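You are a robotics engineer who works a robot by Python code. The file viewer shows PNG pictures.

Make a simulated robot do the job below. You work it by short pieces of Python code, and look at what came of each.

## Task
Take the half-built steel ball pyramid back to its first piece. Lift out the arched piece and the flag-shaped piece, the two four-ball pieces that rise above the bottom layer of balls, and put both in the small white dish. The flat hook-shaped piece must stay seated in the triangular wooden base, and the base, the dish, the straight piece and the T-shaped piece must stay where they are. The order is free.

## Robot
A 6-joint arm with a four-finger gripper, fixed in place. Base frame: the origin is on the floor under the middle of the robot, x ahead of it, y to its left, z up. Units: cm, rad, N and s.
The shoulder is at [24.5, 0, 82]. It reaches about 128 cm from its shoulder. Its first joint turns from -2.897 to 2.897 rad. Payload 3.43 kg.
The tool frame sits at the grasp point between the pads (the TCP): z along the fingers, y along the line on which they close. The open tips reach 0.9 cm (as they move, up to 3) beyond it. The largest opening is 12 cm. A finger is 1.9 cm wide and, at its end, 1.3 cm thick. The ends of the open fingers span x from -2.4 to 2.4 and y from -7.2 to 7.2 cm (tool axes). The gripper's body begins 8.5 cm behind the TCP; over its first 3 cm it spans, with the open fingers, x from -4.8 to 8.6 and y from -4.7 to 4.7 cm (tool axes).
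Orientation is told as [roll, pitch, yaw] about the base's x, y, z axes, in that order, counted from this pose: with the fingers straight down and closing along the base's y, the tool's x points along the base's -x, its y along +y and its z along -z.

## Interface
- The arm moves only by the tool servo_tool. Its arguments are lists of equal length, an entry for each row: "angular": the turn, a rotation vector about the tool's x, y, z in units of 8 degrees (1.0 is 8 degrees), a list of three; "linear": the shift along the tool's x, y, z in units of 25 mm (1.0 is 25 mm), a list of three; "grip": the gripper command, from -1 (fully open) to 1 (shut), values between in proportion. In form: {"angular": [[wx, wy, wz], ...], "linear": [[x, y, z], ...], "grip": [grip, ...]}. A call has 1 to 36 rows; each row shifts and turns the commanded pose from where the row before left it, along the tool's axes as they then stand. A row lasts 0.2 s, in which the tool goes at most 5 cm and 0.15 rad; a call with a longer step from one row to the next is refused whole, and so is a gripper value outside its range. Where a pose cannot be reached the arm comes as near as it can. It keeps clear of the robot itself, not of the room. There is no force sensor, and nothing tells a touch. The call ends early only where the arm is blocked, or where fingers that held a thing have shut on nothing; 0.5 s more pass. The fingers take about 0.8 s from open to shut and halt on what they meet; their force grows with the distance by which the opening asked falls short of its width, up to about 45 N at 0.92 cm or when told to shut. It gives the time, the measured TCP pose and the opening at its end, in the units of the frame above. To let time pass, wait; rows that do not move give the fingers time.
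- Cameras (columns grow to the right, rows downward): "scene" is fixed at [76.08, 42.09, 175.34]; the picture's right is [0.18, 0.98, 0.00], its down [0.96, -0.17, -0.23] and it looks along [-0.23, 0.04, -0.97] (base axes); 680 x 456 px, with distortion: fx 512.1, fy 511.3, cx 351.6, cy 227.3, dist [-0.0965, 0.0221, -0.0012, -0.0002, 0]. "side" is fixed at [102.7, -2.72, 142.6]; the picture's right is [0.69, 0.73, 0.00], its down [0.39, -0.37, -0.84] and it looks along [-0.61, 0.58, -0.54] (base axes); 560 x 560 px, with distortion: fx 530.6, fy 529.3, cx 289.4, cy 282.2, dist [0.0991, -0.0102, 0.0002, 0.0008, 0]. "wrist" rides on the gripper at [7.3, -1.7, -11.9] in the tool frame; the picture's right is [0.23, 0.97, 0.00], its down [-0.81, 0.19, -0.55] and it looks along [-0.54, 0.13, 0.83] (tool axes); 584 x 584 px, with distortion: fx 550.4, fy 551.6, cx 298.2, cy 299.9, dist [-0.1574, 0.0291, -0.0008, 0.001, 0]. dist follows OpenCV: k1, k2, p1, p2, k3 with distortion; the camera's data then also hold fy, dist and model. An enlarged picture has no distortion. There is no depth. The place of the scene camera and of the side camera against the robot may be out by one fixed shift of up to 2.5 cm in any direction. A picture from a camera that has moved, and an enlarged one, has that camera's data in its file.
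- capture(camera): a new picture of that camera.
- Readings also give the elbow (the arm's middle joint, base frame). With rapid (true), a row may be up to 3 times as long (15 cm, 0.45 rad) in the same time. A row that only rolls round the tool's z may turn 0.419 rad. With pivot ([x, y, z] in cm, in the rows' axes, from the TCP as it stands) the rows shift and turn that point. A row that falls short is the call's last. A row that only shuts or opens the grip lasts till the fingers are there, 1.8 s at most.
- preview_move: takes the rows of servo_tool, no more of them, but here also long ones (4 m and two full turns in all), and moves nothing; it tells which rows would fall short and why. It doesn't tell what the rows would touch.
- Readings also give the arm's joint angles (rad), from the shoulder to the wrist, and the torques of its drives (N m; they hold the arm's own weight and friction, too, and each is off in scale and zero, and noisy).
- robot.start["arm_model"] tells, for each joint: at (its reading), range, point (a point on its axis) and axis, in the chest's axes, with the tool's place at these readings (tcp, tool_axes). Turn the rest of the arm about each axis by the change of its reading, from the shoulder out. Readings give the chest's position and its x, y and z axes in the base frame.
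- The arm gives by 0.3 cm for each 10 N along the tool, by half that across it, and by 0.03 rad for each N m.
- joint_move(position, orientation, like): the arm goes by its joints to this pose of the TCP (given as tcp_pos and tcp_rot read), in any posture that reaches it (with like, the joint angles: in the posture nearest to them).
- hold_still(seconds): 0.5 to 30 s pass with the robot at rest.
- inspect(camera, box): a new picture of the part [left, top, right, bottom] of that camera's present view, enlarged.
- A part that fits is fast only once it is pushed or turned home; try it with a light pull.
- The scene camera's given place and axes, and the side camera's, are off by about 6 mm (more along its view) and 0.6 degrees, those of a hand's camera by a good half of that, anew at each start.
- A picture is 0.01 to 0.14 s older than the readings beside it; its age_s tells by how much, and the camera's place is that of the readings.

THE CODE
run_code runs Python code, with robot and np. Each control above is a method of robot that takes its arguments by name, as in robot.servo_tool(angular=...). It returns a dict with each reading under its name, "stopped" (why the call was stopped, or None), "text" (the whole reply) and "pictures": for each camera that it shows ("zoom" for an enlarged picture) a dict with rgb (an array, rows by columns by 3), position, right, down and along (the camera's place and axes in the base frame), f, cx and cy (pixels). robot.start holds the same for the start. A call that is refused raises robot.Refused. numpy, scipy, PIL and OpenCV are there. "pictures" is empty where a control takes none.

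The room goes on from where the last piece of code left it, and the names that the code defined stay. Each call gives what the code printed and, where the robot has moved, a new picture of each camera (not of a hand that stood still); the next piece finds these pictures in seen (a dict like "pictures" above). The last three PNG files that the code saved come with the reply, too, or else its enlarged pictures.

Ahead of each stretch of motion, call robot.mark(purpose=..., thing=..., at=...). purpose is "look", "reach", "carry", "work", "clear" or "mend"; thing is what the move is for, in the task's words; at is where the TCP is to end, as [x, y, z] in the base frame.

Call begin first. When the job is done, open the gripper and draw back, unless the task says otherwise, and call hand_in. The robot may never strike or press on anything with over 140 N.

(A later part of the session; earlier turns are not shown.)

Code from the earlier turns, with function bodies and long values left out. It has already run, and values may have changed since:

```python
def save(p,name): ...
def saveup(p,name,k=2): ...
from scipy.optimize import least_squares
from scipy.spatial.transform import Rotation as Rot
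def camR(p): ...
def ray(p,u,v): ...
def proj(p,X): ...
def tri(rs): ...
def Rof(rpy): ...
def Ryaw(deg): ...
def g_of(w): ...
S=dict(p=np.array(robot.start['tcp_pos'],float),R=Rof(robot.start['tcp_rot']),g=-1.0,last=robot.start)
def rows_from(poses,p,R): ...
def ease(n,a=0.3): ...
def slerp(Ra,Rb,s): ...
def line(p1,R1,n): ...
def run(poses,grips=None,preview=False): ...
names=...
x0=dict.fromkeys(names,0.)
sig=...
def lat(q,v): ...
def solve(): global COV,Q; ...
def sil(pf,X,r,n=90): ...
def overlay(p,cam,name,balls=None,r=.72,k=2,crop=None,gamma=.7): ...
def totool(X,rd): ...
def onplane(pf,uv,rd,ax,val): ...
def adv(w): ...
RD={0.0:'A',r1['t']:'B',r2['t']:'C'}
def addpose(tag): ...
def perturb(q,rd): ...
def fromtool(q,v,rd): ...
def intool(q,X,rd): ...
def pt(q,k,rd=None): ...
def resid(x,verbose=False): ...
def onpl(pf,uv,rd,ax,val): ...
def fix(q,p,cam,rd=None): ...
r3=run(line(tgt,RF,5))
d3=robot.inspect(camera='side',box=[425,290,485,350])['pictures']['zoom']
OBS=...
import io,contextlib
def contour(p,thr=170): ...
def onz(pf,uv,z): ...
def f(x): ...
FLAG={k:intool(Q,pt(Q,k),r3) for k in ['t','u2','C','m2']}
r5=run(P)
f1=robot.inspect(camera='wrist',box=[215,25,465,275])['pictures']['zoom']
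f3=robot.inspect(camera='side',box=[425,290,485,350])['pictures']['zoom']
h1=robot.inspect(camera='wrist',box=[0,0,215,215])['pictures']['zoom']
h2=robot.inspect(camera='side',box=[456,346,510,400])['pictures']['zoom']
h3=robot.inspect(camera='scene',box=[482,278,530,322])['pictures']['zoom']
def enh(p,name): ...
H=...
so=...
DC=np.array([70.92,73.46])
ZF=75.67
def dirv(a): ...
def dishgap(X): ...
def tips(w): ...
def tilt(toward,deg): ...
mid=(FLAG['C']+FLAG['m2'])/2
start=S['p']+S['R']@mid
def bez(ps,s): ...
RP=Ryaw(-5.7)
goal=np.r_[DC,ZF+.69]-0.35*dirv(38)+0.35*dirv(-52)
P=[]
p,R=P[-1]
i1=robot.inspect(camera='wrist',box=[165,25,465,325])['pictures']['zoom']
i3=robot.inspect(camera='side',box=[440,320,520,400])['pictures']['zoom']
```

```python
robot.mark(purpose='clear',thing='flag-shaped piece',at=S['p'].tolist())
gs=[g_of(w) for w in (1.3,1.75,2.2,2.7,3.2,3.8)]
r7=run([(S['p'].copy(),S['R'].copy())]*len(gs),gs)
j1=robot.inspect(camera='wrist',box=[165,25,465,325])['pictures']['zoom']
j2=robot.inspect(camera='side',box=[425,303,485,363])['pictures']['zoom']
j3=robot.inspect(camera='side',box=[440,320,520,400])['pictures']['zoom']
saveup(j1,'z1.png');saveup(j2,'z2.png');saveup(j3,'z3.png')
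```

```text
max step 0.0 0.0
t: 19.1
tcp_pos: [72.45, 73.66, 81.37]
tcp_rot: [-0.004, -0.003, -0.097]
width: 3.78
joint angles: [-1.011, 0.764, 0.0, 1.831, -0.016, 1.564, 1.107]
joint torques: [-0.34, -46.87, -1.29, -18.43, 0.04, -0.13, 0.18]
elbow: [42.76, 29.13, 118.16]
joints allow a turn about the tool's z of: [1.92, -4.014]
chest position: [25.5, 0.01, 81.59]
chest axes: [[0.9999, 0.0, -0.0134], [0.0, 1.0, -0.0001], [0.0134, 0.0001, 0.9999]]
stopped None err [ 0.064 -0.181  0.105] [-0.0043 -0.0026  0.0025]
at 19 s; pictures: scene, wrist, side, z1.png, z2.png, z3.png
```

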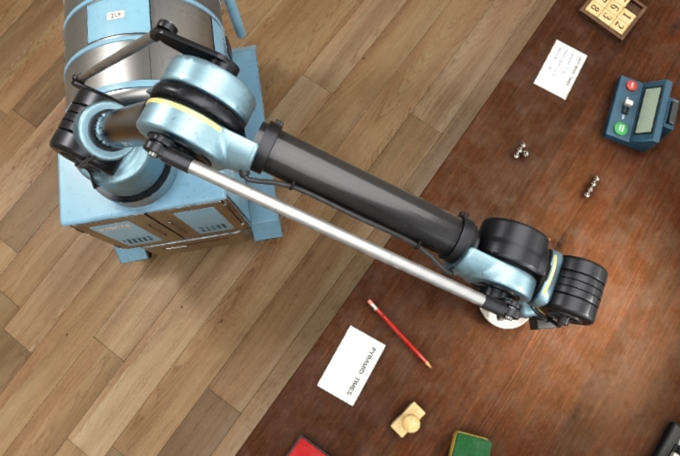

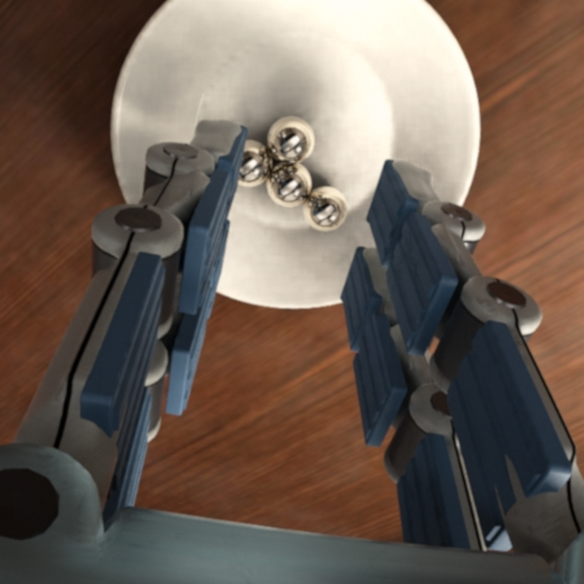

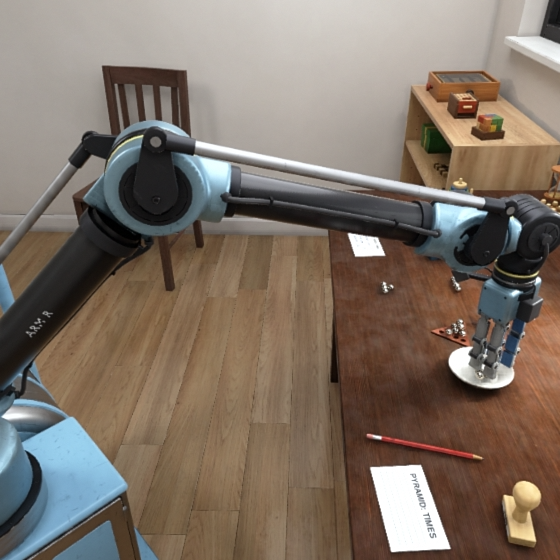

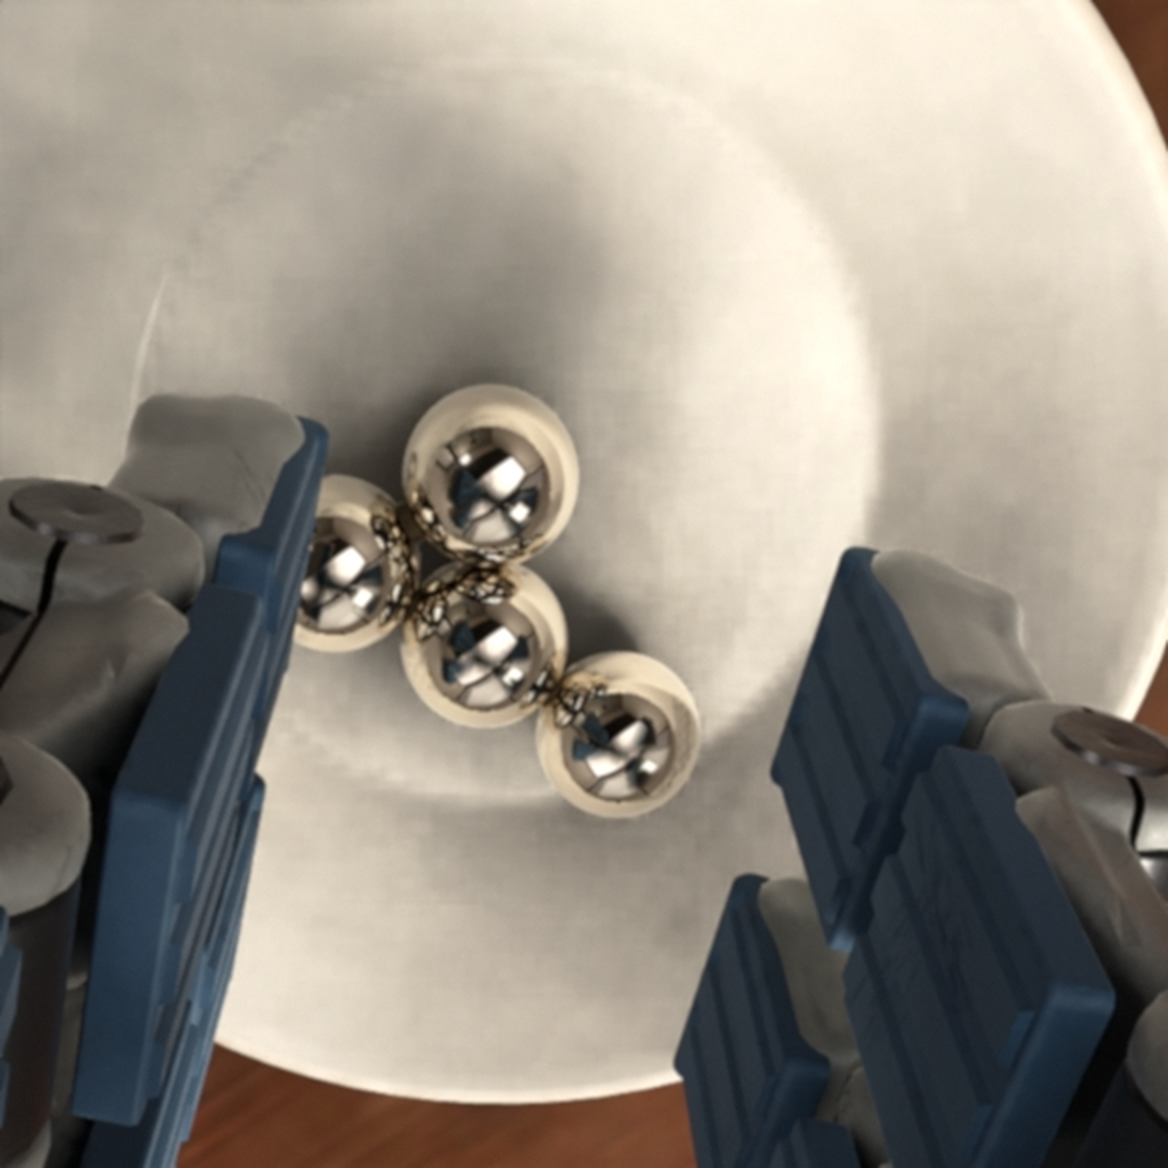

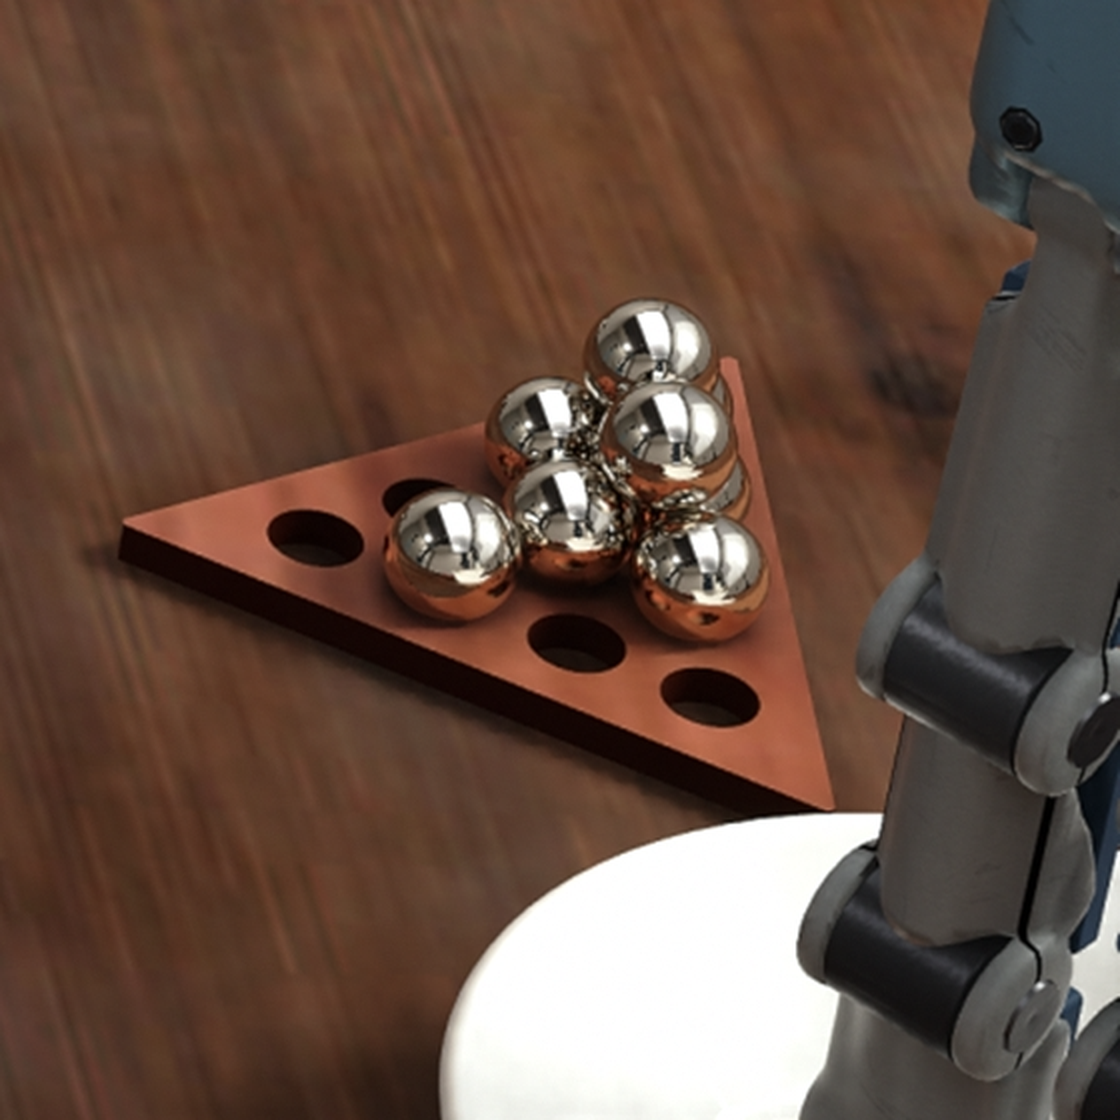

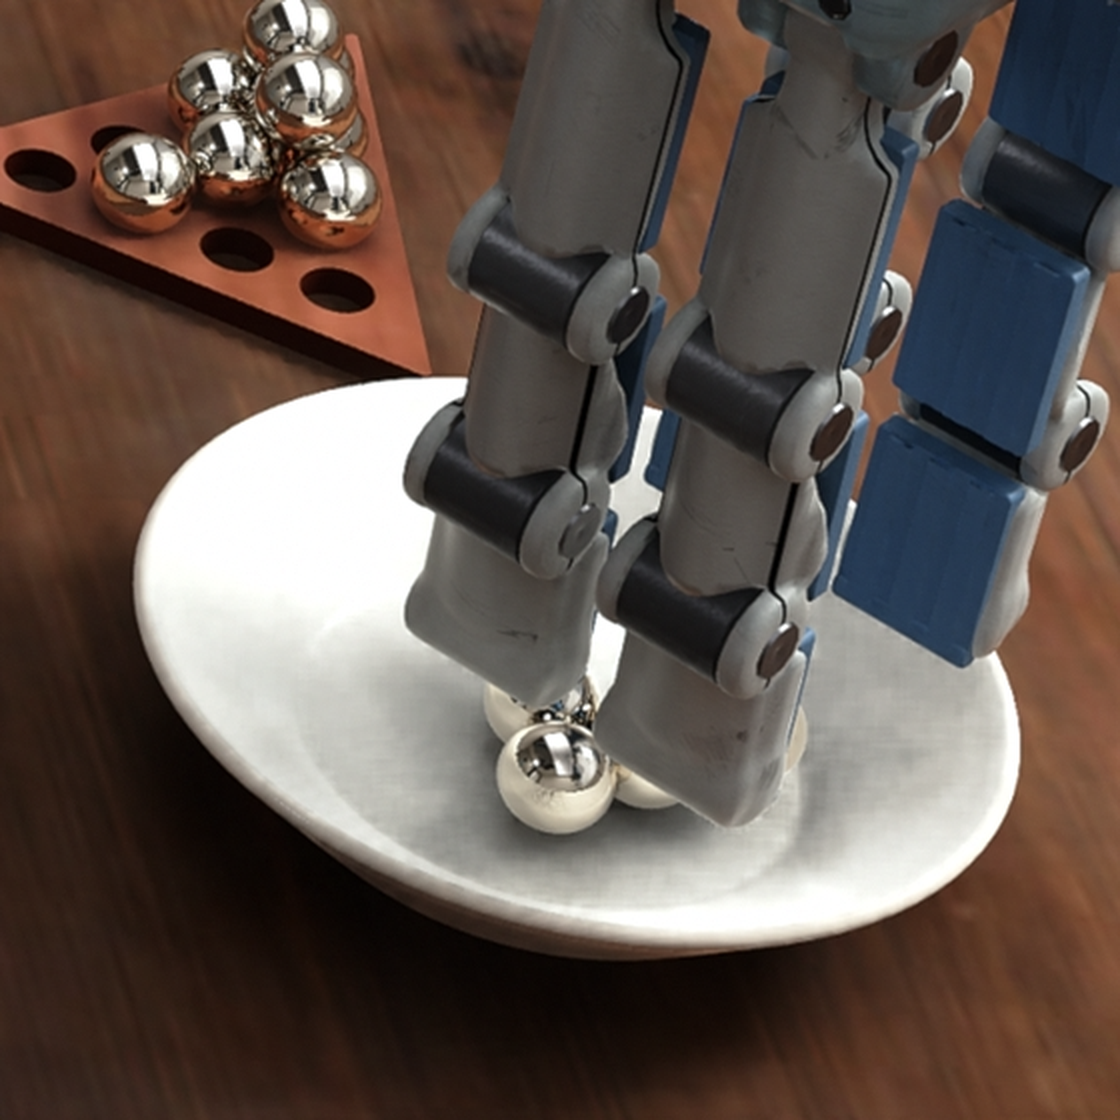

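```python
pf=fix(Q,j1,'wrist',r7);FD=[onz(pf,np.array(uv)/2,ZF+.71) for uv in [(490,477),(331,563),(484,642),(619,735)]]
print([np.round([(X[:2]-DC)@dirv(38)[:2],(X[:2]-DC)@dirv(-52)[:2]],2) for X in FD])
U=(pt(Q,'u0')+pt(Q,'u1'))/2+[0.06,0,0]
RA=tilt(38,2.5)@Ryaw(-52.0)
grasp=U-RA@np.array([0,0,2.6]);hover=grasp-RA[:,2]*1.9
robot.mark(purpose='reach',thing='arched piece',at=grasp.tolist())
p0=S['p'].copy();n=13
P=[(bez([p0,p0+[0,0,2.6],hover+[0,0,2.4],hover],s),slerp(S['R'],RA,s)) for s in ease(n,.35)]
print(min(dishgap(p+R@v) for p,R in P for v in tips(3.8)),hover)
gs=[g_of(w) for w in [3.8,3.8,3.8,3.4,2.95]+[2.5]*8]
r8=run(P,gs)
k1=robot.inspect(camera='wrist',box=[180,90,430,340])['pictures']['zoom']
k3=robot.inspect(camera='side',box=[425,290,485,350])['pictures']['zoom']
saveup(k1,'z1.png');saveup(k3,'z3.png')
```

```text
[array([-0.27,  0.12]), array([-0.32,  1.64]), array([0.93, 0.89]), array([2.27, 0.32])]
0.8549588076805067 [61.72063508 82.24339176 81.50807368]
max step 2.2609207227186454 0.0901975555983556
t: 21.9
tcp_pos: [61.8, 82.16, 81.46]
tcp_rot: [-0.041, -0.002, -0.906]
width: 2.51
joint angles: [-1.155, 0.843, 0.0, 1.765, 0.005, 1.602, 2.061]
joint torques: [-0.15, -49.42, -1.35, -18.46, 0.23, -0.06, 0.09]
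elbow: [39.46, 33.73, 115.09]
joints allow a turn about the tool's z of: [0.873, -5.061]
chest position: [25.5, 0.02, 81.59]
chest axes: [[0.9999, 0.0, -0.0134], [0.0, 1.0, -0.0001], [0.0134, 0.0001, 0.9999]]
stopped None err [ 0.079 -0.083 -0.048] [ 0.     -0.0033  0.0016]
at 22 s; pictures: scene, wrist, side, z1.png, z3.png
```

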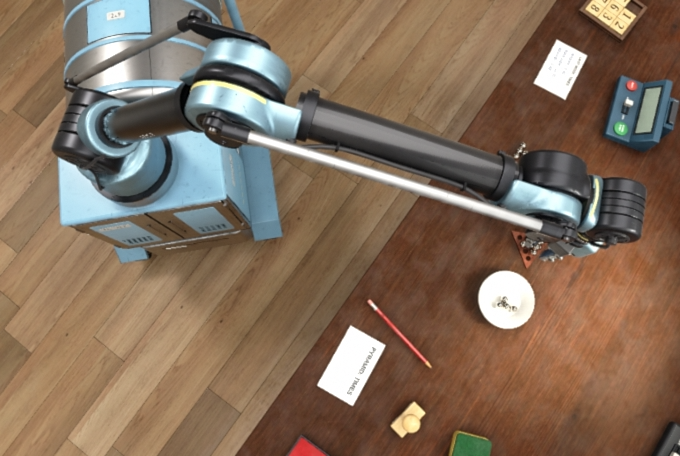

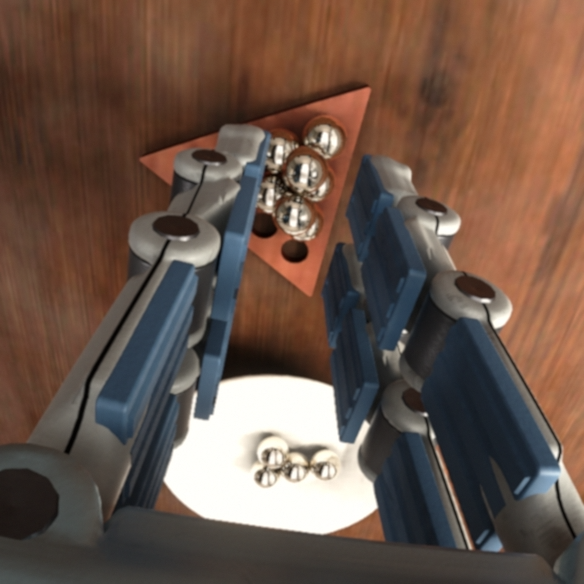

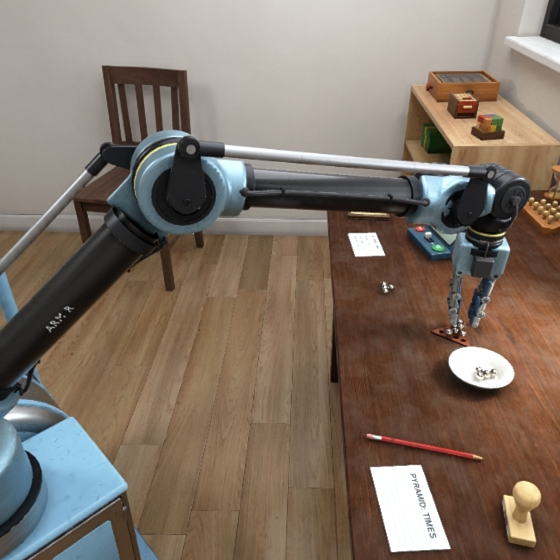

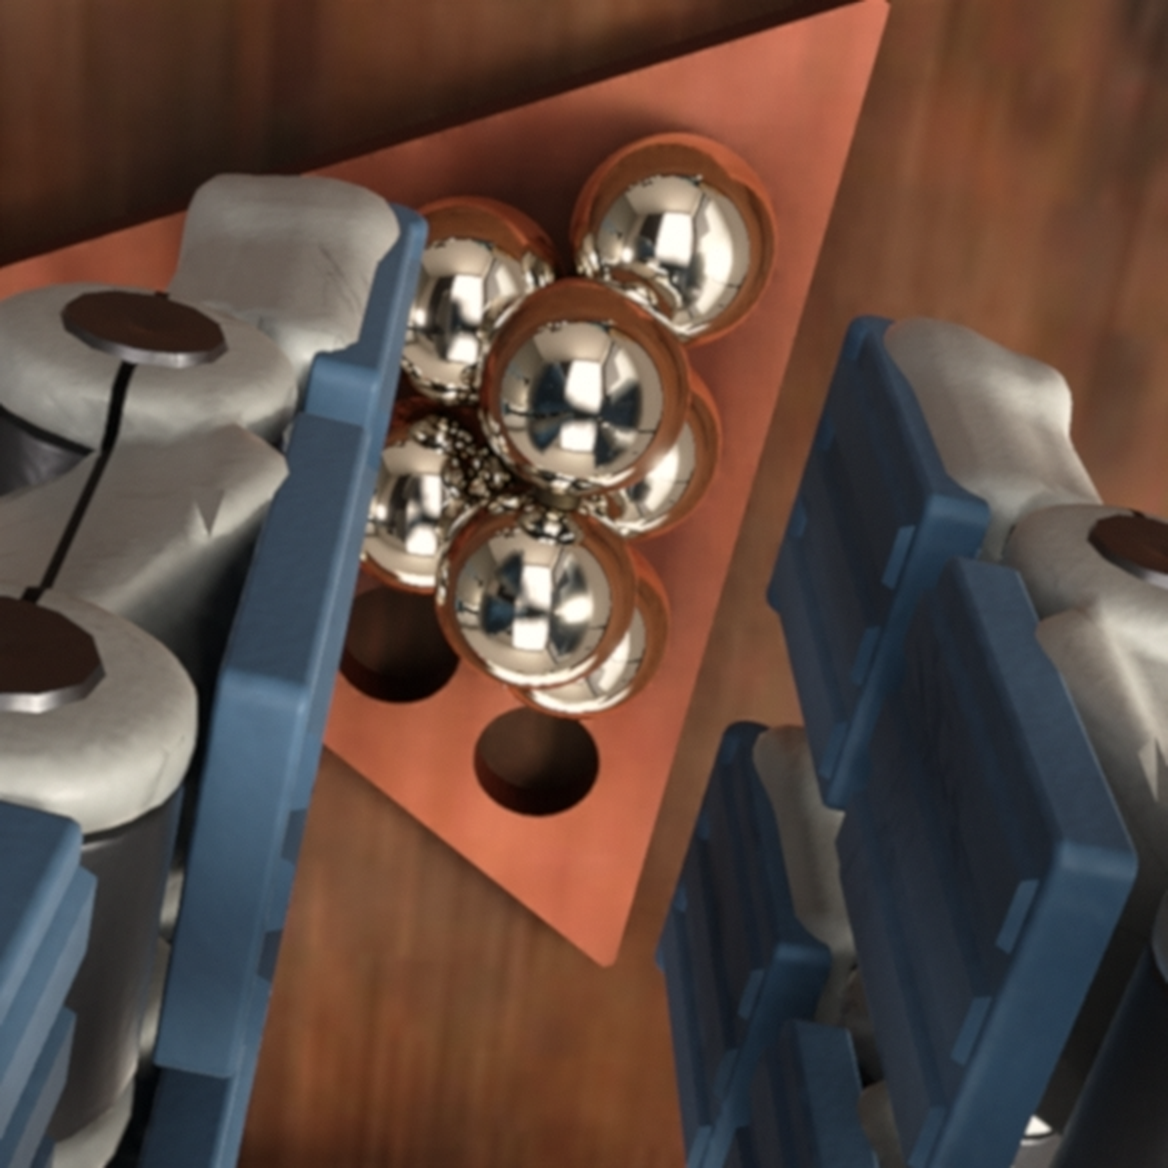

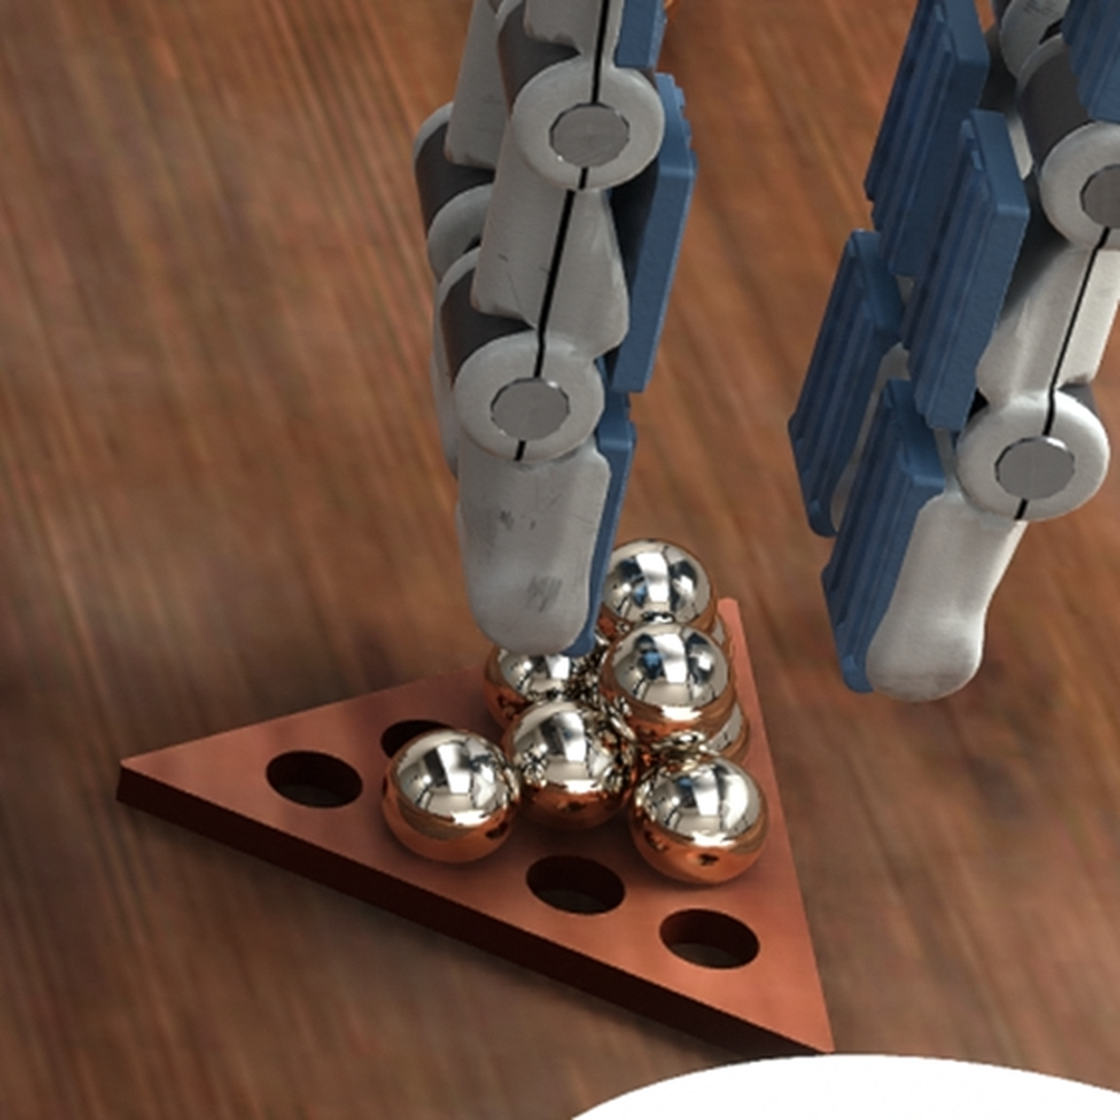

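```python
RD[r8['t']]='E';addpose('E')
for i in range(3): sig[f'pE{i}']=.1
for k in ['bx','by','ux','uy']: names.append(k);x0[k]=0.;sig[k]=.1
_pt2=pt
def pt(q,k,rd=None):
    X=_pt2(q,k,rd)
    if k in('u0','u1'): X=X+[q['ux'],q['uy'],0]
    if not isinstance(k,tuple) and rd is not None and rd['t']>10.5: X=X+[q['bx'],q['by'],0]
    return X
OBS+=[(k1,'wrist',r8,{'B':(674,240),'u0':(584,387),'u1':(537,598),'hC':(536,761),'cC':(608,966),(-1,1,'k2'):(143,322)},2),
(k3,'side',r8,{(-1,-1,'k1'):(590,135),(-1,-1,'k2'):(531,408),(1,-1,'k2'):(1036,467),'hA':(314,778),'hm2':(575,884),'hC':(709,938),'n1':(450,795),'b2':(700,817),'u1':(668,686),'u0':(650,603)},2),
(f1,'wrist',r5,{'hA':(786,254),'hn0':(773,447.5),'n1':(622,373),'cC':(60,554)},2),
(f3,'side',r5,{(1,1,'k2'):(562,107),(-1,1,'k2'):(708,314),(-1,1,'k1'):(770,32)},2)]
RD[r5['t']]='F';addpose('F')
for i in range(3): sig[f'pF{i}']=.1
with contextlib.redirect_stdout(io.StringIO()): solve()
resid([Q[k] for k in names],True)
print({k:round(Q[k],3) for k in ['bx','by','ux','uy','z3','kz2','d']})
for k in ['u0','u1','B','b2','b1','m0','m1','n1']: print(k,np.round(pt(Q,k,r8),3),np.round(intool(Q,pt(Q,k,r8),r8),3))
print('flag grasp was',intool(Q,pt(Q,'t',r3),r3))
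print('tip edge',onpl(fix(Q,d3,'side'),(560,603),r3,1,1.24+.1))
pf=fix(Q,k3,'side');print([np.round(onpl(pf,uv,r8,0,-2.33),2) for uv in [(577,655),(535,653),(855,692),(920,700)]])
print('true tcp',fromtool(Q,[0,0,0],r8),'cmd',S['p'])
```

```text
wrist 21.9 u1 [-0.011 -0.059]
side 13.2 (1, 1, 'k2') [-0.054 -0.082]
{'bx': np.float64(0.052), 'by': np.float64(0.006), 'ux': np.float64(0.01), 'uy': np.float64(-0.013), 'z3': np.float64(2.806), 'kz2': np.float64(-0.064), 'd': np.float64(1.498)}
u0 [61.093 82.738 76.973] [0.97  0.008 4.559]
u1 [62.018 81.56  76.973] [-0.528  0.011  4.562]
B [60.961 83.608 75.811] [1.738 0.486 5.701]
b2 [62.811 81.252 75.811] [-1.257  0.492  5.707]
b1 [61.886 82.43  75.811] [0.241 0.489 5.704]
m0 [60.403 82.218 75.811] [ 0.987 -0.808  5.755]
m1 [61.328 81.04  75.811] [-0.51  -0.805  5.758]
n1 [60.77  79.65  75.811] [-1.262 -2.1    5.812]
flag grasp was [1.26031241 0.02333506 2.59242141]
tip edge [1.72453003 1.34       3.05564308]
[array([-2.33, -1.43,  3.05]), array([-2.33, -1.85,  3.08]), array([-2.33,  1.43,  3.1 ]), array([-2.33,  2.09,  3.1 ])]
true tcp [61.82340641 82.09118602 81.5310765 ] cmd [61.72063508 82.24339176 81.50807368]
at 22 s; pictures: none, as the robot has not moved
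```

```python
tgt=S['p']+S['R']@np.array([0.17,0.01,1.98])
robot.mark(purpose='reach',thing='arched piece',at=tgt.tolist())
r9=run(line(tgt,RA,5))
l1=robot.inspect(camera='wrist',box=[180,90,430,340])['pictures']['zoom']
l3=robot.inspect(camera='side',box=[425,290,485,350])['pictures']['zoom']
saveup(l1,'z1.png');saveup(l3,'z3.png')
```

```text
max step 0.5360810617612956 1.61228256298707e-16
t: 23.2
tcp_pos: [61.72, 82.22, 79.61]
tcp_rot: [-0.041, -0.002, -0.906]
width: 2.52
joint angles: [-1.157, 0.855, 0.0, 1.799, 0.005, 1.602, 2.061]
joint torques: [-0.02, -49.0, -1.25, -18.18, 0.13, -0.08, 0.12]
elbow: [39.7, 34.27, 114.6]
joints allow a turn about the tool's z of: [0.873, -5.061]
chest position: [25.5, 0.01, 81.59]
chest axes: [[0.9999, 0.0, -0.0133], [0.0, 1.0, -0.0001], [0.0133, 0.0001, 0.9999]]
stopped None err [ 0.164 -0.11   0.08 ] [ 0.     -0.0033  0.0016]
at 23 s; pictures: scene, wrist, side, z1.png, z3.png
```

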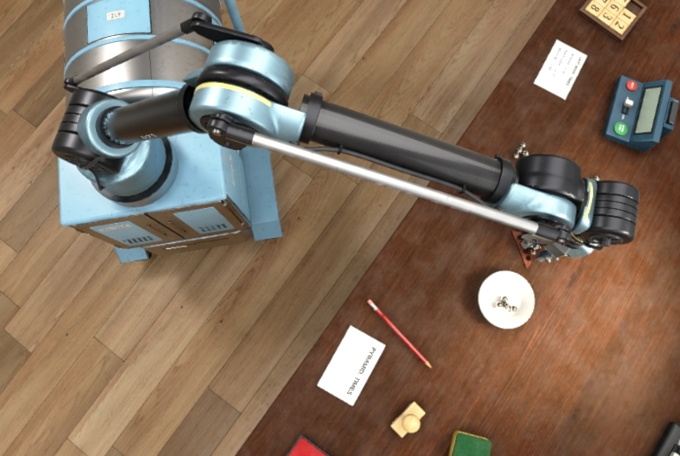

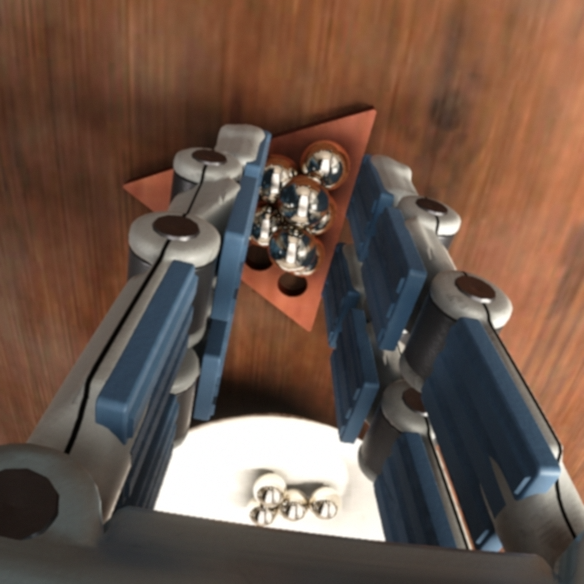

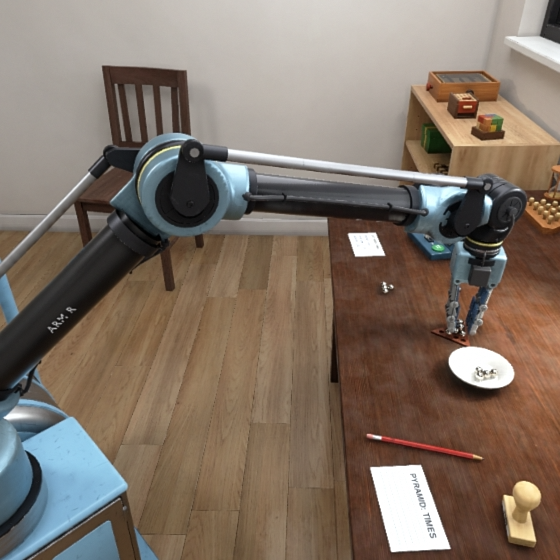

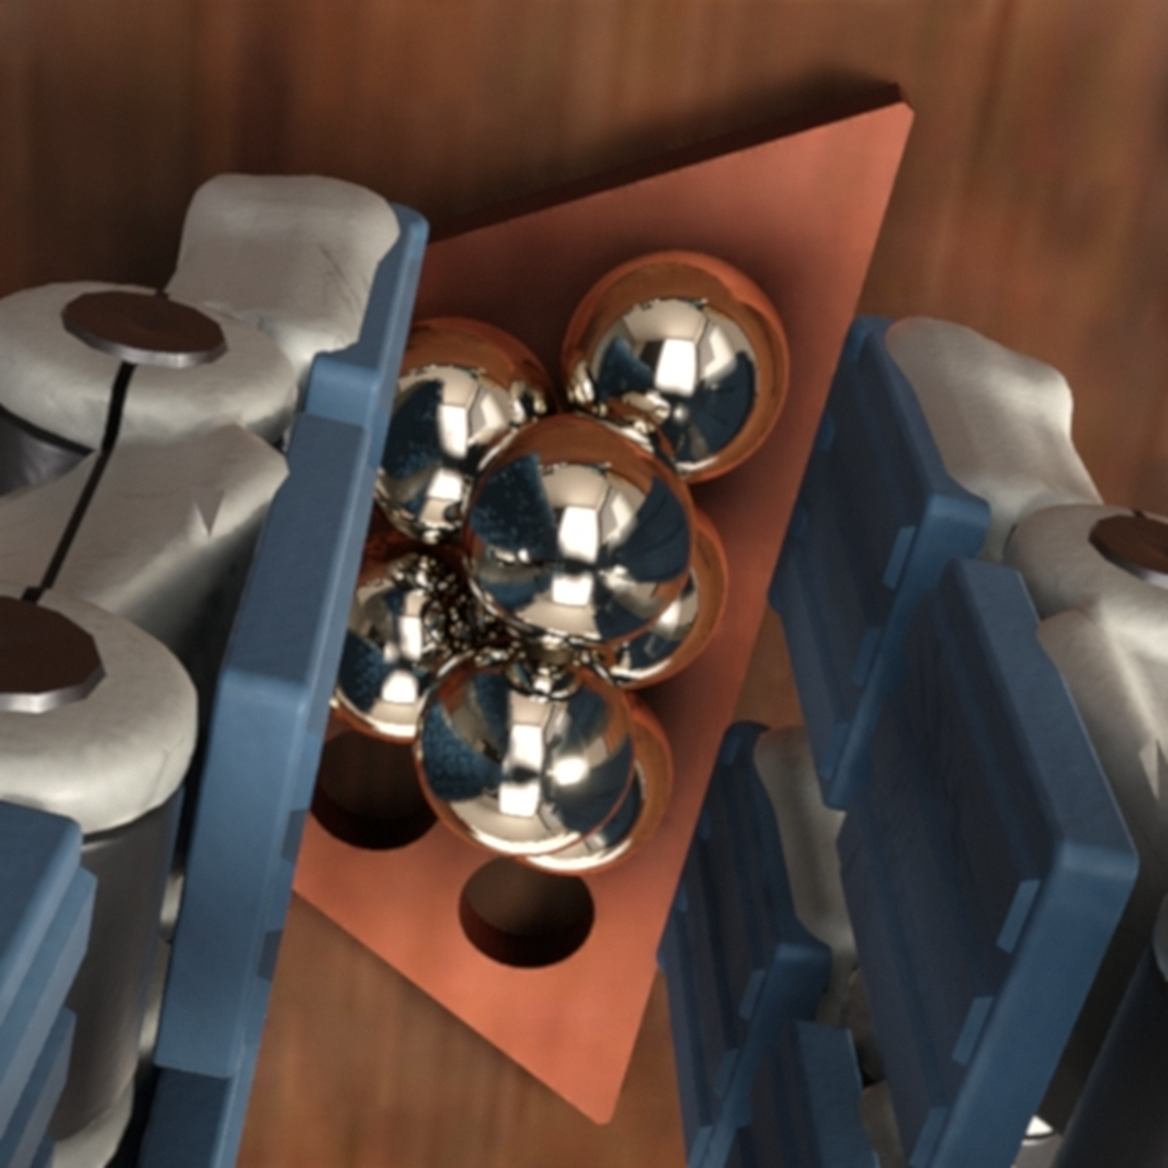

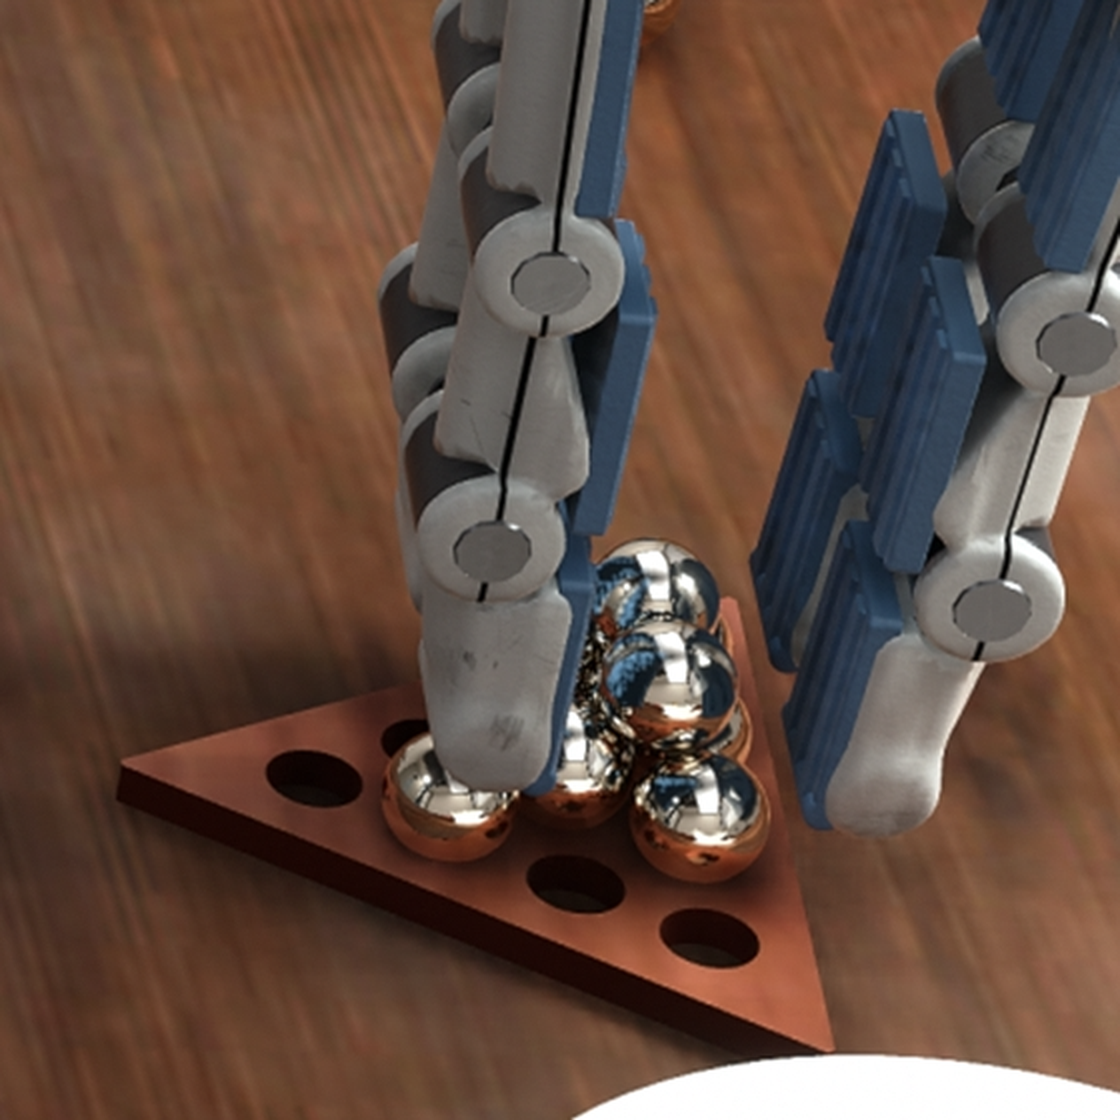

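```python
RD[r9['t']]='G';addpose('G')
for i in range(3): sig[f'pG{i}']=.1
OBS+=[(l1,'wrist',r9,{'B':(676,367),'u0':(579,531),'u1':(526,751),'hC':(526.5,911),'cC':(603,1122),'cB':(909,107),(-1,1,'k2'):(143,324)},2),
(l3,'side',r9,{(-1,-1,'k1'):(550,284),(-1,-1,'k2'):(492,551),(1,-1,'k2'):(992,610),(1,-1,'k1'):(1077,343),'hA':(314,778),'hm2':(575,884),'hC':(709,938),'n1':(450,795),'b2':(702,816),'u1':(671,684),'u0':(653,602)},2)]
with contextlib.redirect_stdout(io.StringIO()): solve()
resid([Q[k] for k in names],True)
for k in ['u0','u1','B','b2','b1','m0','m1','n1']: print(k,np.round(pt(Q,k,r9),3),np.round(intool(Q,pt(Q,k,r9),r9),3))
for a,b in [((579,531),(653,602)),((526,751),(671,684))]:
    X,e=tri([ray(fix(Q,l1,'wrist',r9),a[0]/2-.25,a[1]/2-.25),ray(fix(Q,l3,'side'),b[0]/2-.25,b[1]/2-.25)]);print(intool(Q,X,r9),e)
print('true tcp',fromtool(Q,[0,0,0],r9),'cmd',S['p'])
```

```text
scene 0.0 cA [-0.049  0.009]
wrist 21.9 u1 [-0.008 -0.058]
side 13.2 (1, 1, 'k2') [-0.055 -0.086]
u0 [61.1   82.744 76.985] [ 0.782 -0.008  2.602]
u1 [62.025 81.567 76.985] [-0.716 -0.005  2.604]
B [60.963 83.609 75.822] [1.549 0.464 3.745]
b2 [62.814 81.253 75.822] [-1.447  0.47   3.75 ]
b1 [61.889 82.431 75.822] [0.051 0.467 3.748]
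m0 [60.406 82.218 75.822] [ 0.798 -0.831  3.799]
m1 [61.332 81.041 75.822] [-0.7   -0.828  3.802]
n1 [60.774 79.65  75.822] [-1.452 -2.122  3.856]
[ 0.80402747 -0.00314173  2.61030309] [np.float64(0.006081679213244127), np.float64(0.0060816792132388905)]
[-0.73143753  0.01087603  2.57878621] [np.float64(0.0030862326565699255), np.float64(0.00308623265653633)]
true tcp [61.66901037 82.20209434 79.58598438] cmd [61.55578759 82.33033189 79.52952201]
at 23 s; pictures: none, as the robot has not moved
```

```python
ARCH={k:intool(Q,pt(Q,k,r9),r9) for k in ['u0','u1','B','b2']}
gs=[g_of(w) for w in (2.0,1.6,1.22,0.8,0.8)]
r10=run([(S['p'].copy(),S['R'].copy())]*len(gs),gs)
m1_=robot.inspect(camera='wrist',box=[180,90,430,340])['pictures']['zoom']
m3_=robot.inspect(camera='side',box=[425,290,485,350])['pictures']['zoom']
saveup(m1_,'z1.png');saveup(m3_,'z3.png')
```

```text
max step 0.0 0.0
t: 25.2
tcp_pos: [61.69, 82.23, 79.63]
tcp_rot: [-0.047, 0.001, -0.904]
width: 1.44
joint angles: [-1.155, 0.855, 0.0, 1.798, 0.009, 1.604, 2.061]
joint torques: [-0.36, -49.47, -1.25, -18.51, 0.17, -0.17, 0.15]
elbow: [39.48, 34.39, 115.0]
joints allow a turn about the tool's z of: [0.873, -5.061]
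chest position: [25.5, 0.01, 81.59]
chest axes: [[0.9999, 0.0, -0.0133], [0.0, 1.0, -0.0001], [0.0133, 0.0001, 0.9999]]
stopped None err [ 0.134 -0.1    0.1  ] [-0.0013  0.0033  0.0036]
at 25 s; pictures: scene, wrist, side, z1.png, z3.png
```

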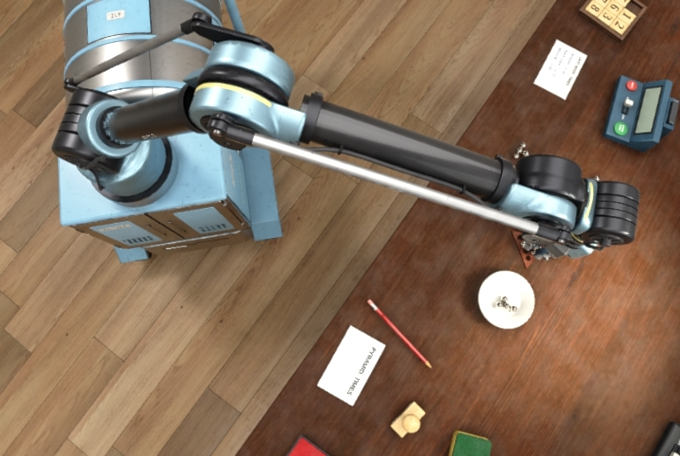

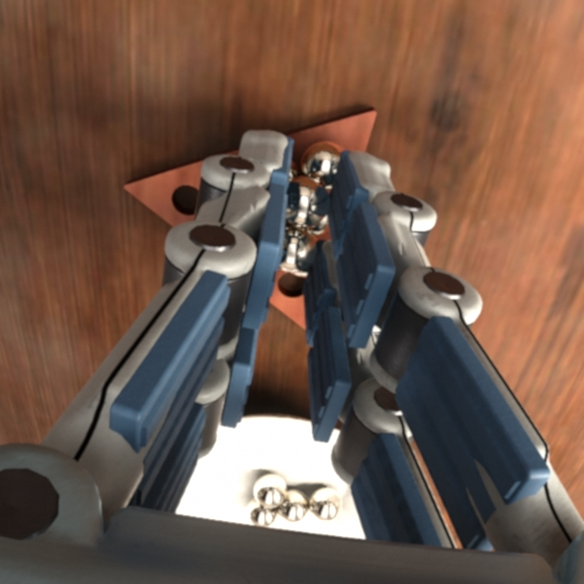

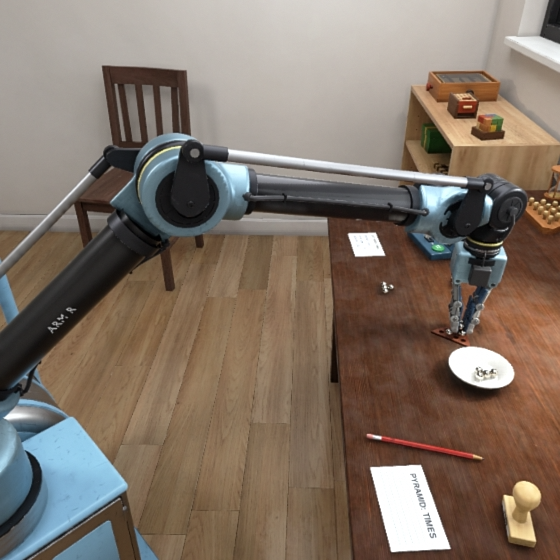

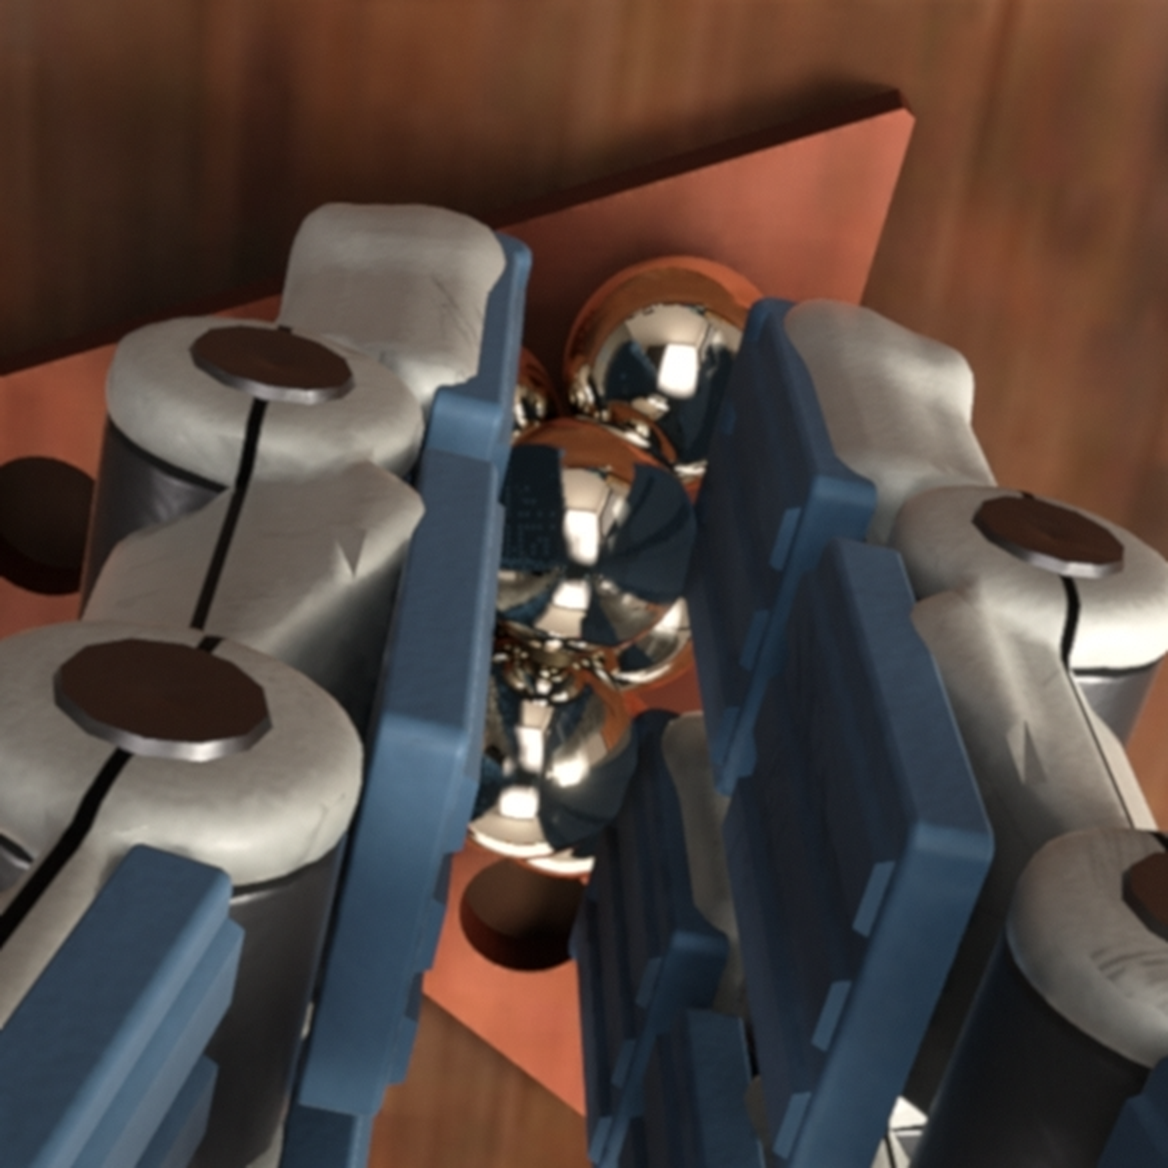

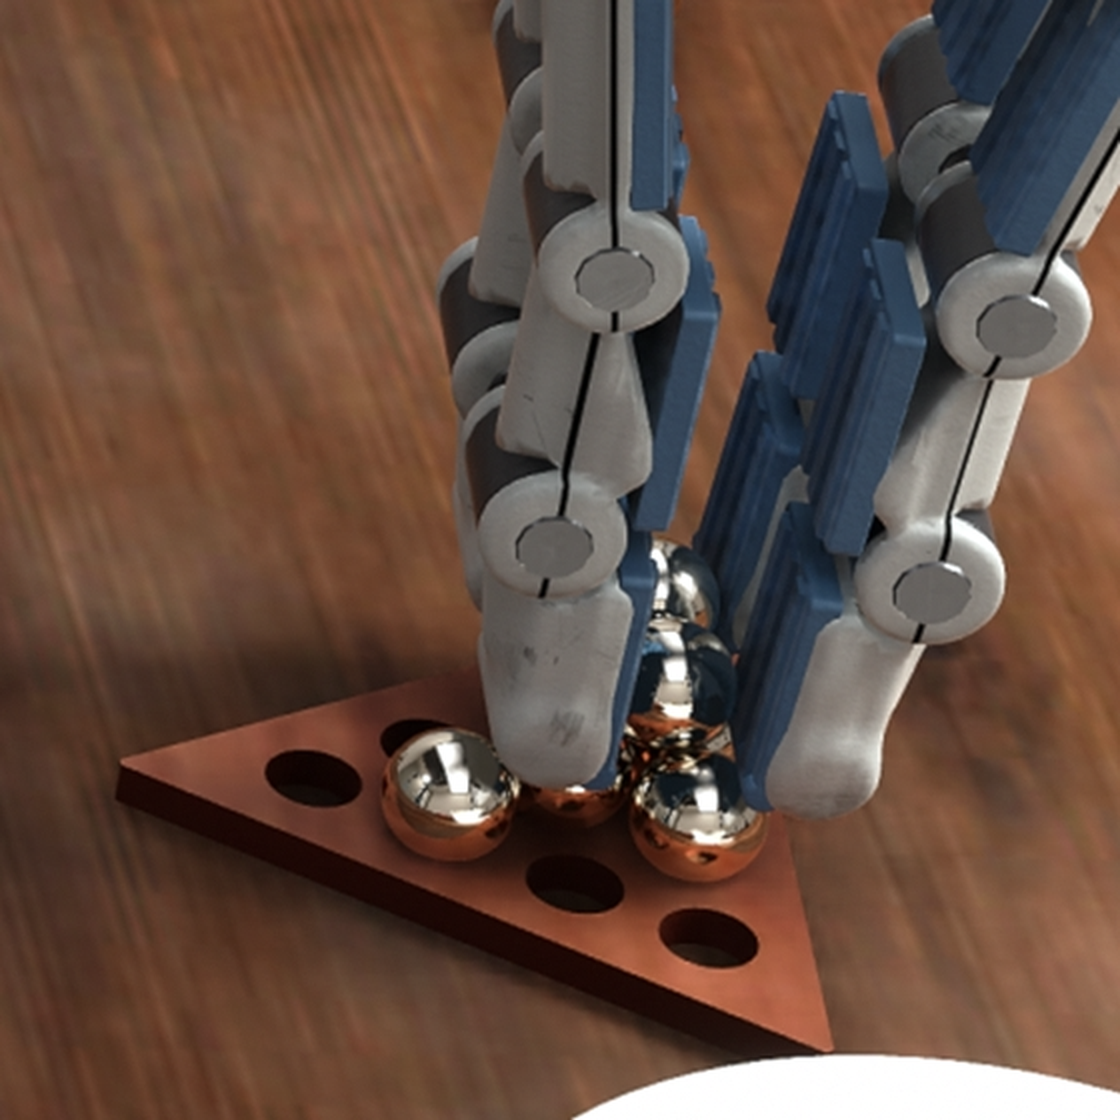

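```python
robot.mark(purpose='carry',thing='arched piece',at=[69.5,72.8,80.1])
p0=S['p'].copy()
zs=[.08,.25,.5,.85,1.3,1.85,2.4,2.8,3.0]
P=[(p0+[0,0,z]+dirv(38)*0.2*max(0,z-.35),S['R'].copy()) for z in zs]
r11=run(P)
n1_=robot.inspect(camera='wrist',box=[180,90,430,340])['pictures']['zoom']
n3_=robot.inspect(camera='side',box=[425,290,485,350])['pictures']['zoom']
n2_=robot.inspect(camera='scene',box=[472,266,542,334])['pictures']['zoom']
saveup(n1_,'z1.png');saveup(n2_,'z2.png');saveup(n3_,'z3.png')
```

```text
max step 0.560892146495218 0.0
t: 27.5
tcp_pos: [61.99, 82.65, 82.58]
tcp_rot: [-0.047, 0.001, -0.904]
width: 1.44
joint angles: [-1.154, 0.853, 0.0, 1.73, 0.009, 1.604, 2.058]
joint torques: [-0.48, -49.98, -1.47, -18.34, 0.13, -0.07, 0.17]
elbow: [39.58, 34.42, 114.81]
joints allow a turn about the tool's z of: [0.873, -5.061]
chest position: [25.5, 0.01, 81.59]
chest axes: [[0.9999, 0.0, -0.0133], [0.0, 1.0, -0.0001], [0.0133, 0.0001, 0.9999]]
stopped None err [ 0.017 -0.007  0.05 ] [-0.0013  0.0033  0.0036]
at 27 s; pictures: scene, wrist, side, z1.png, z2.png, z3.png
```

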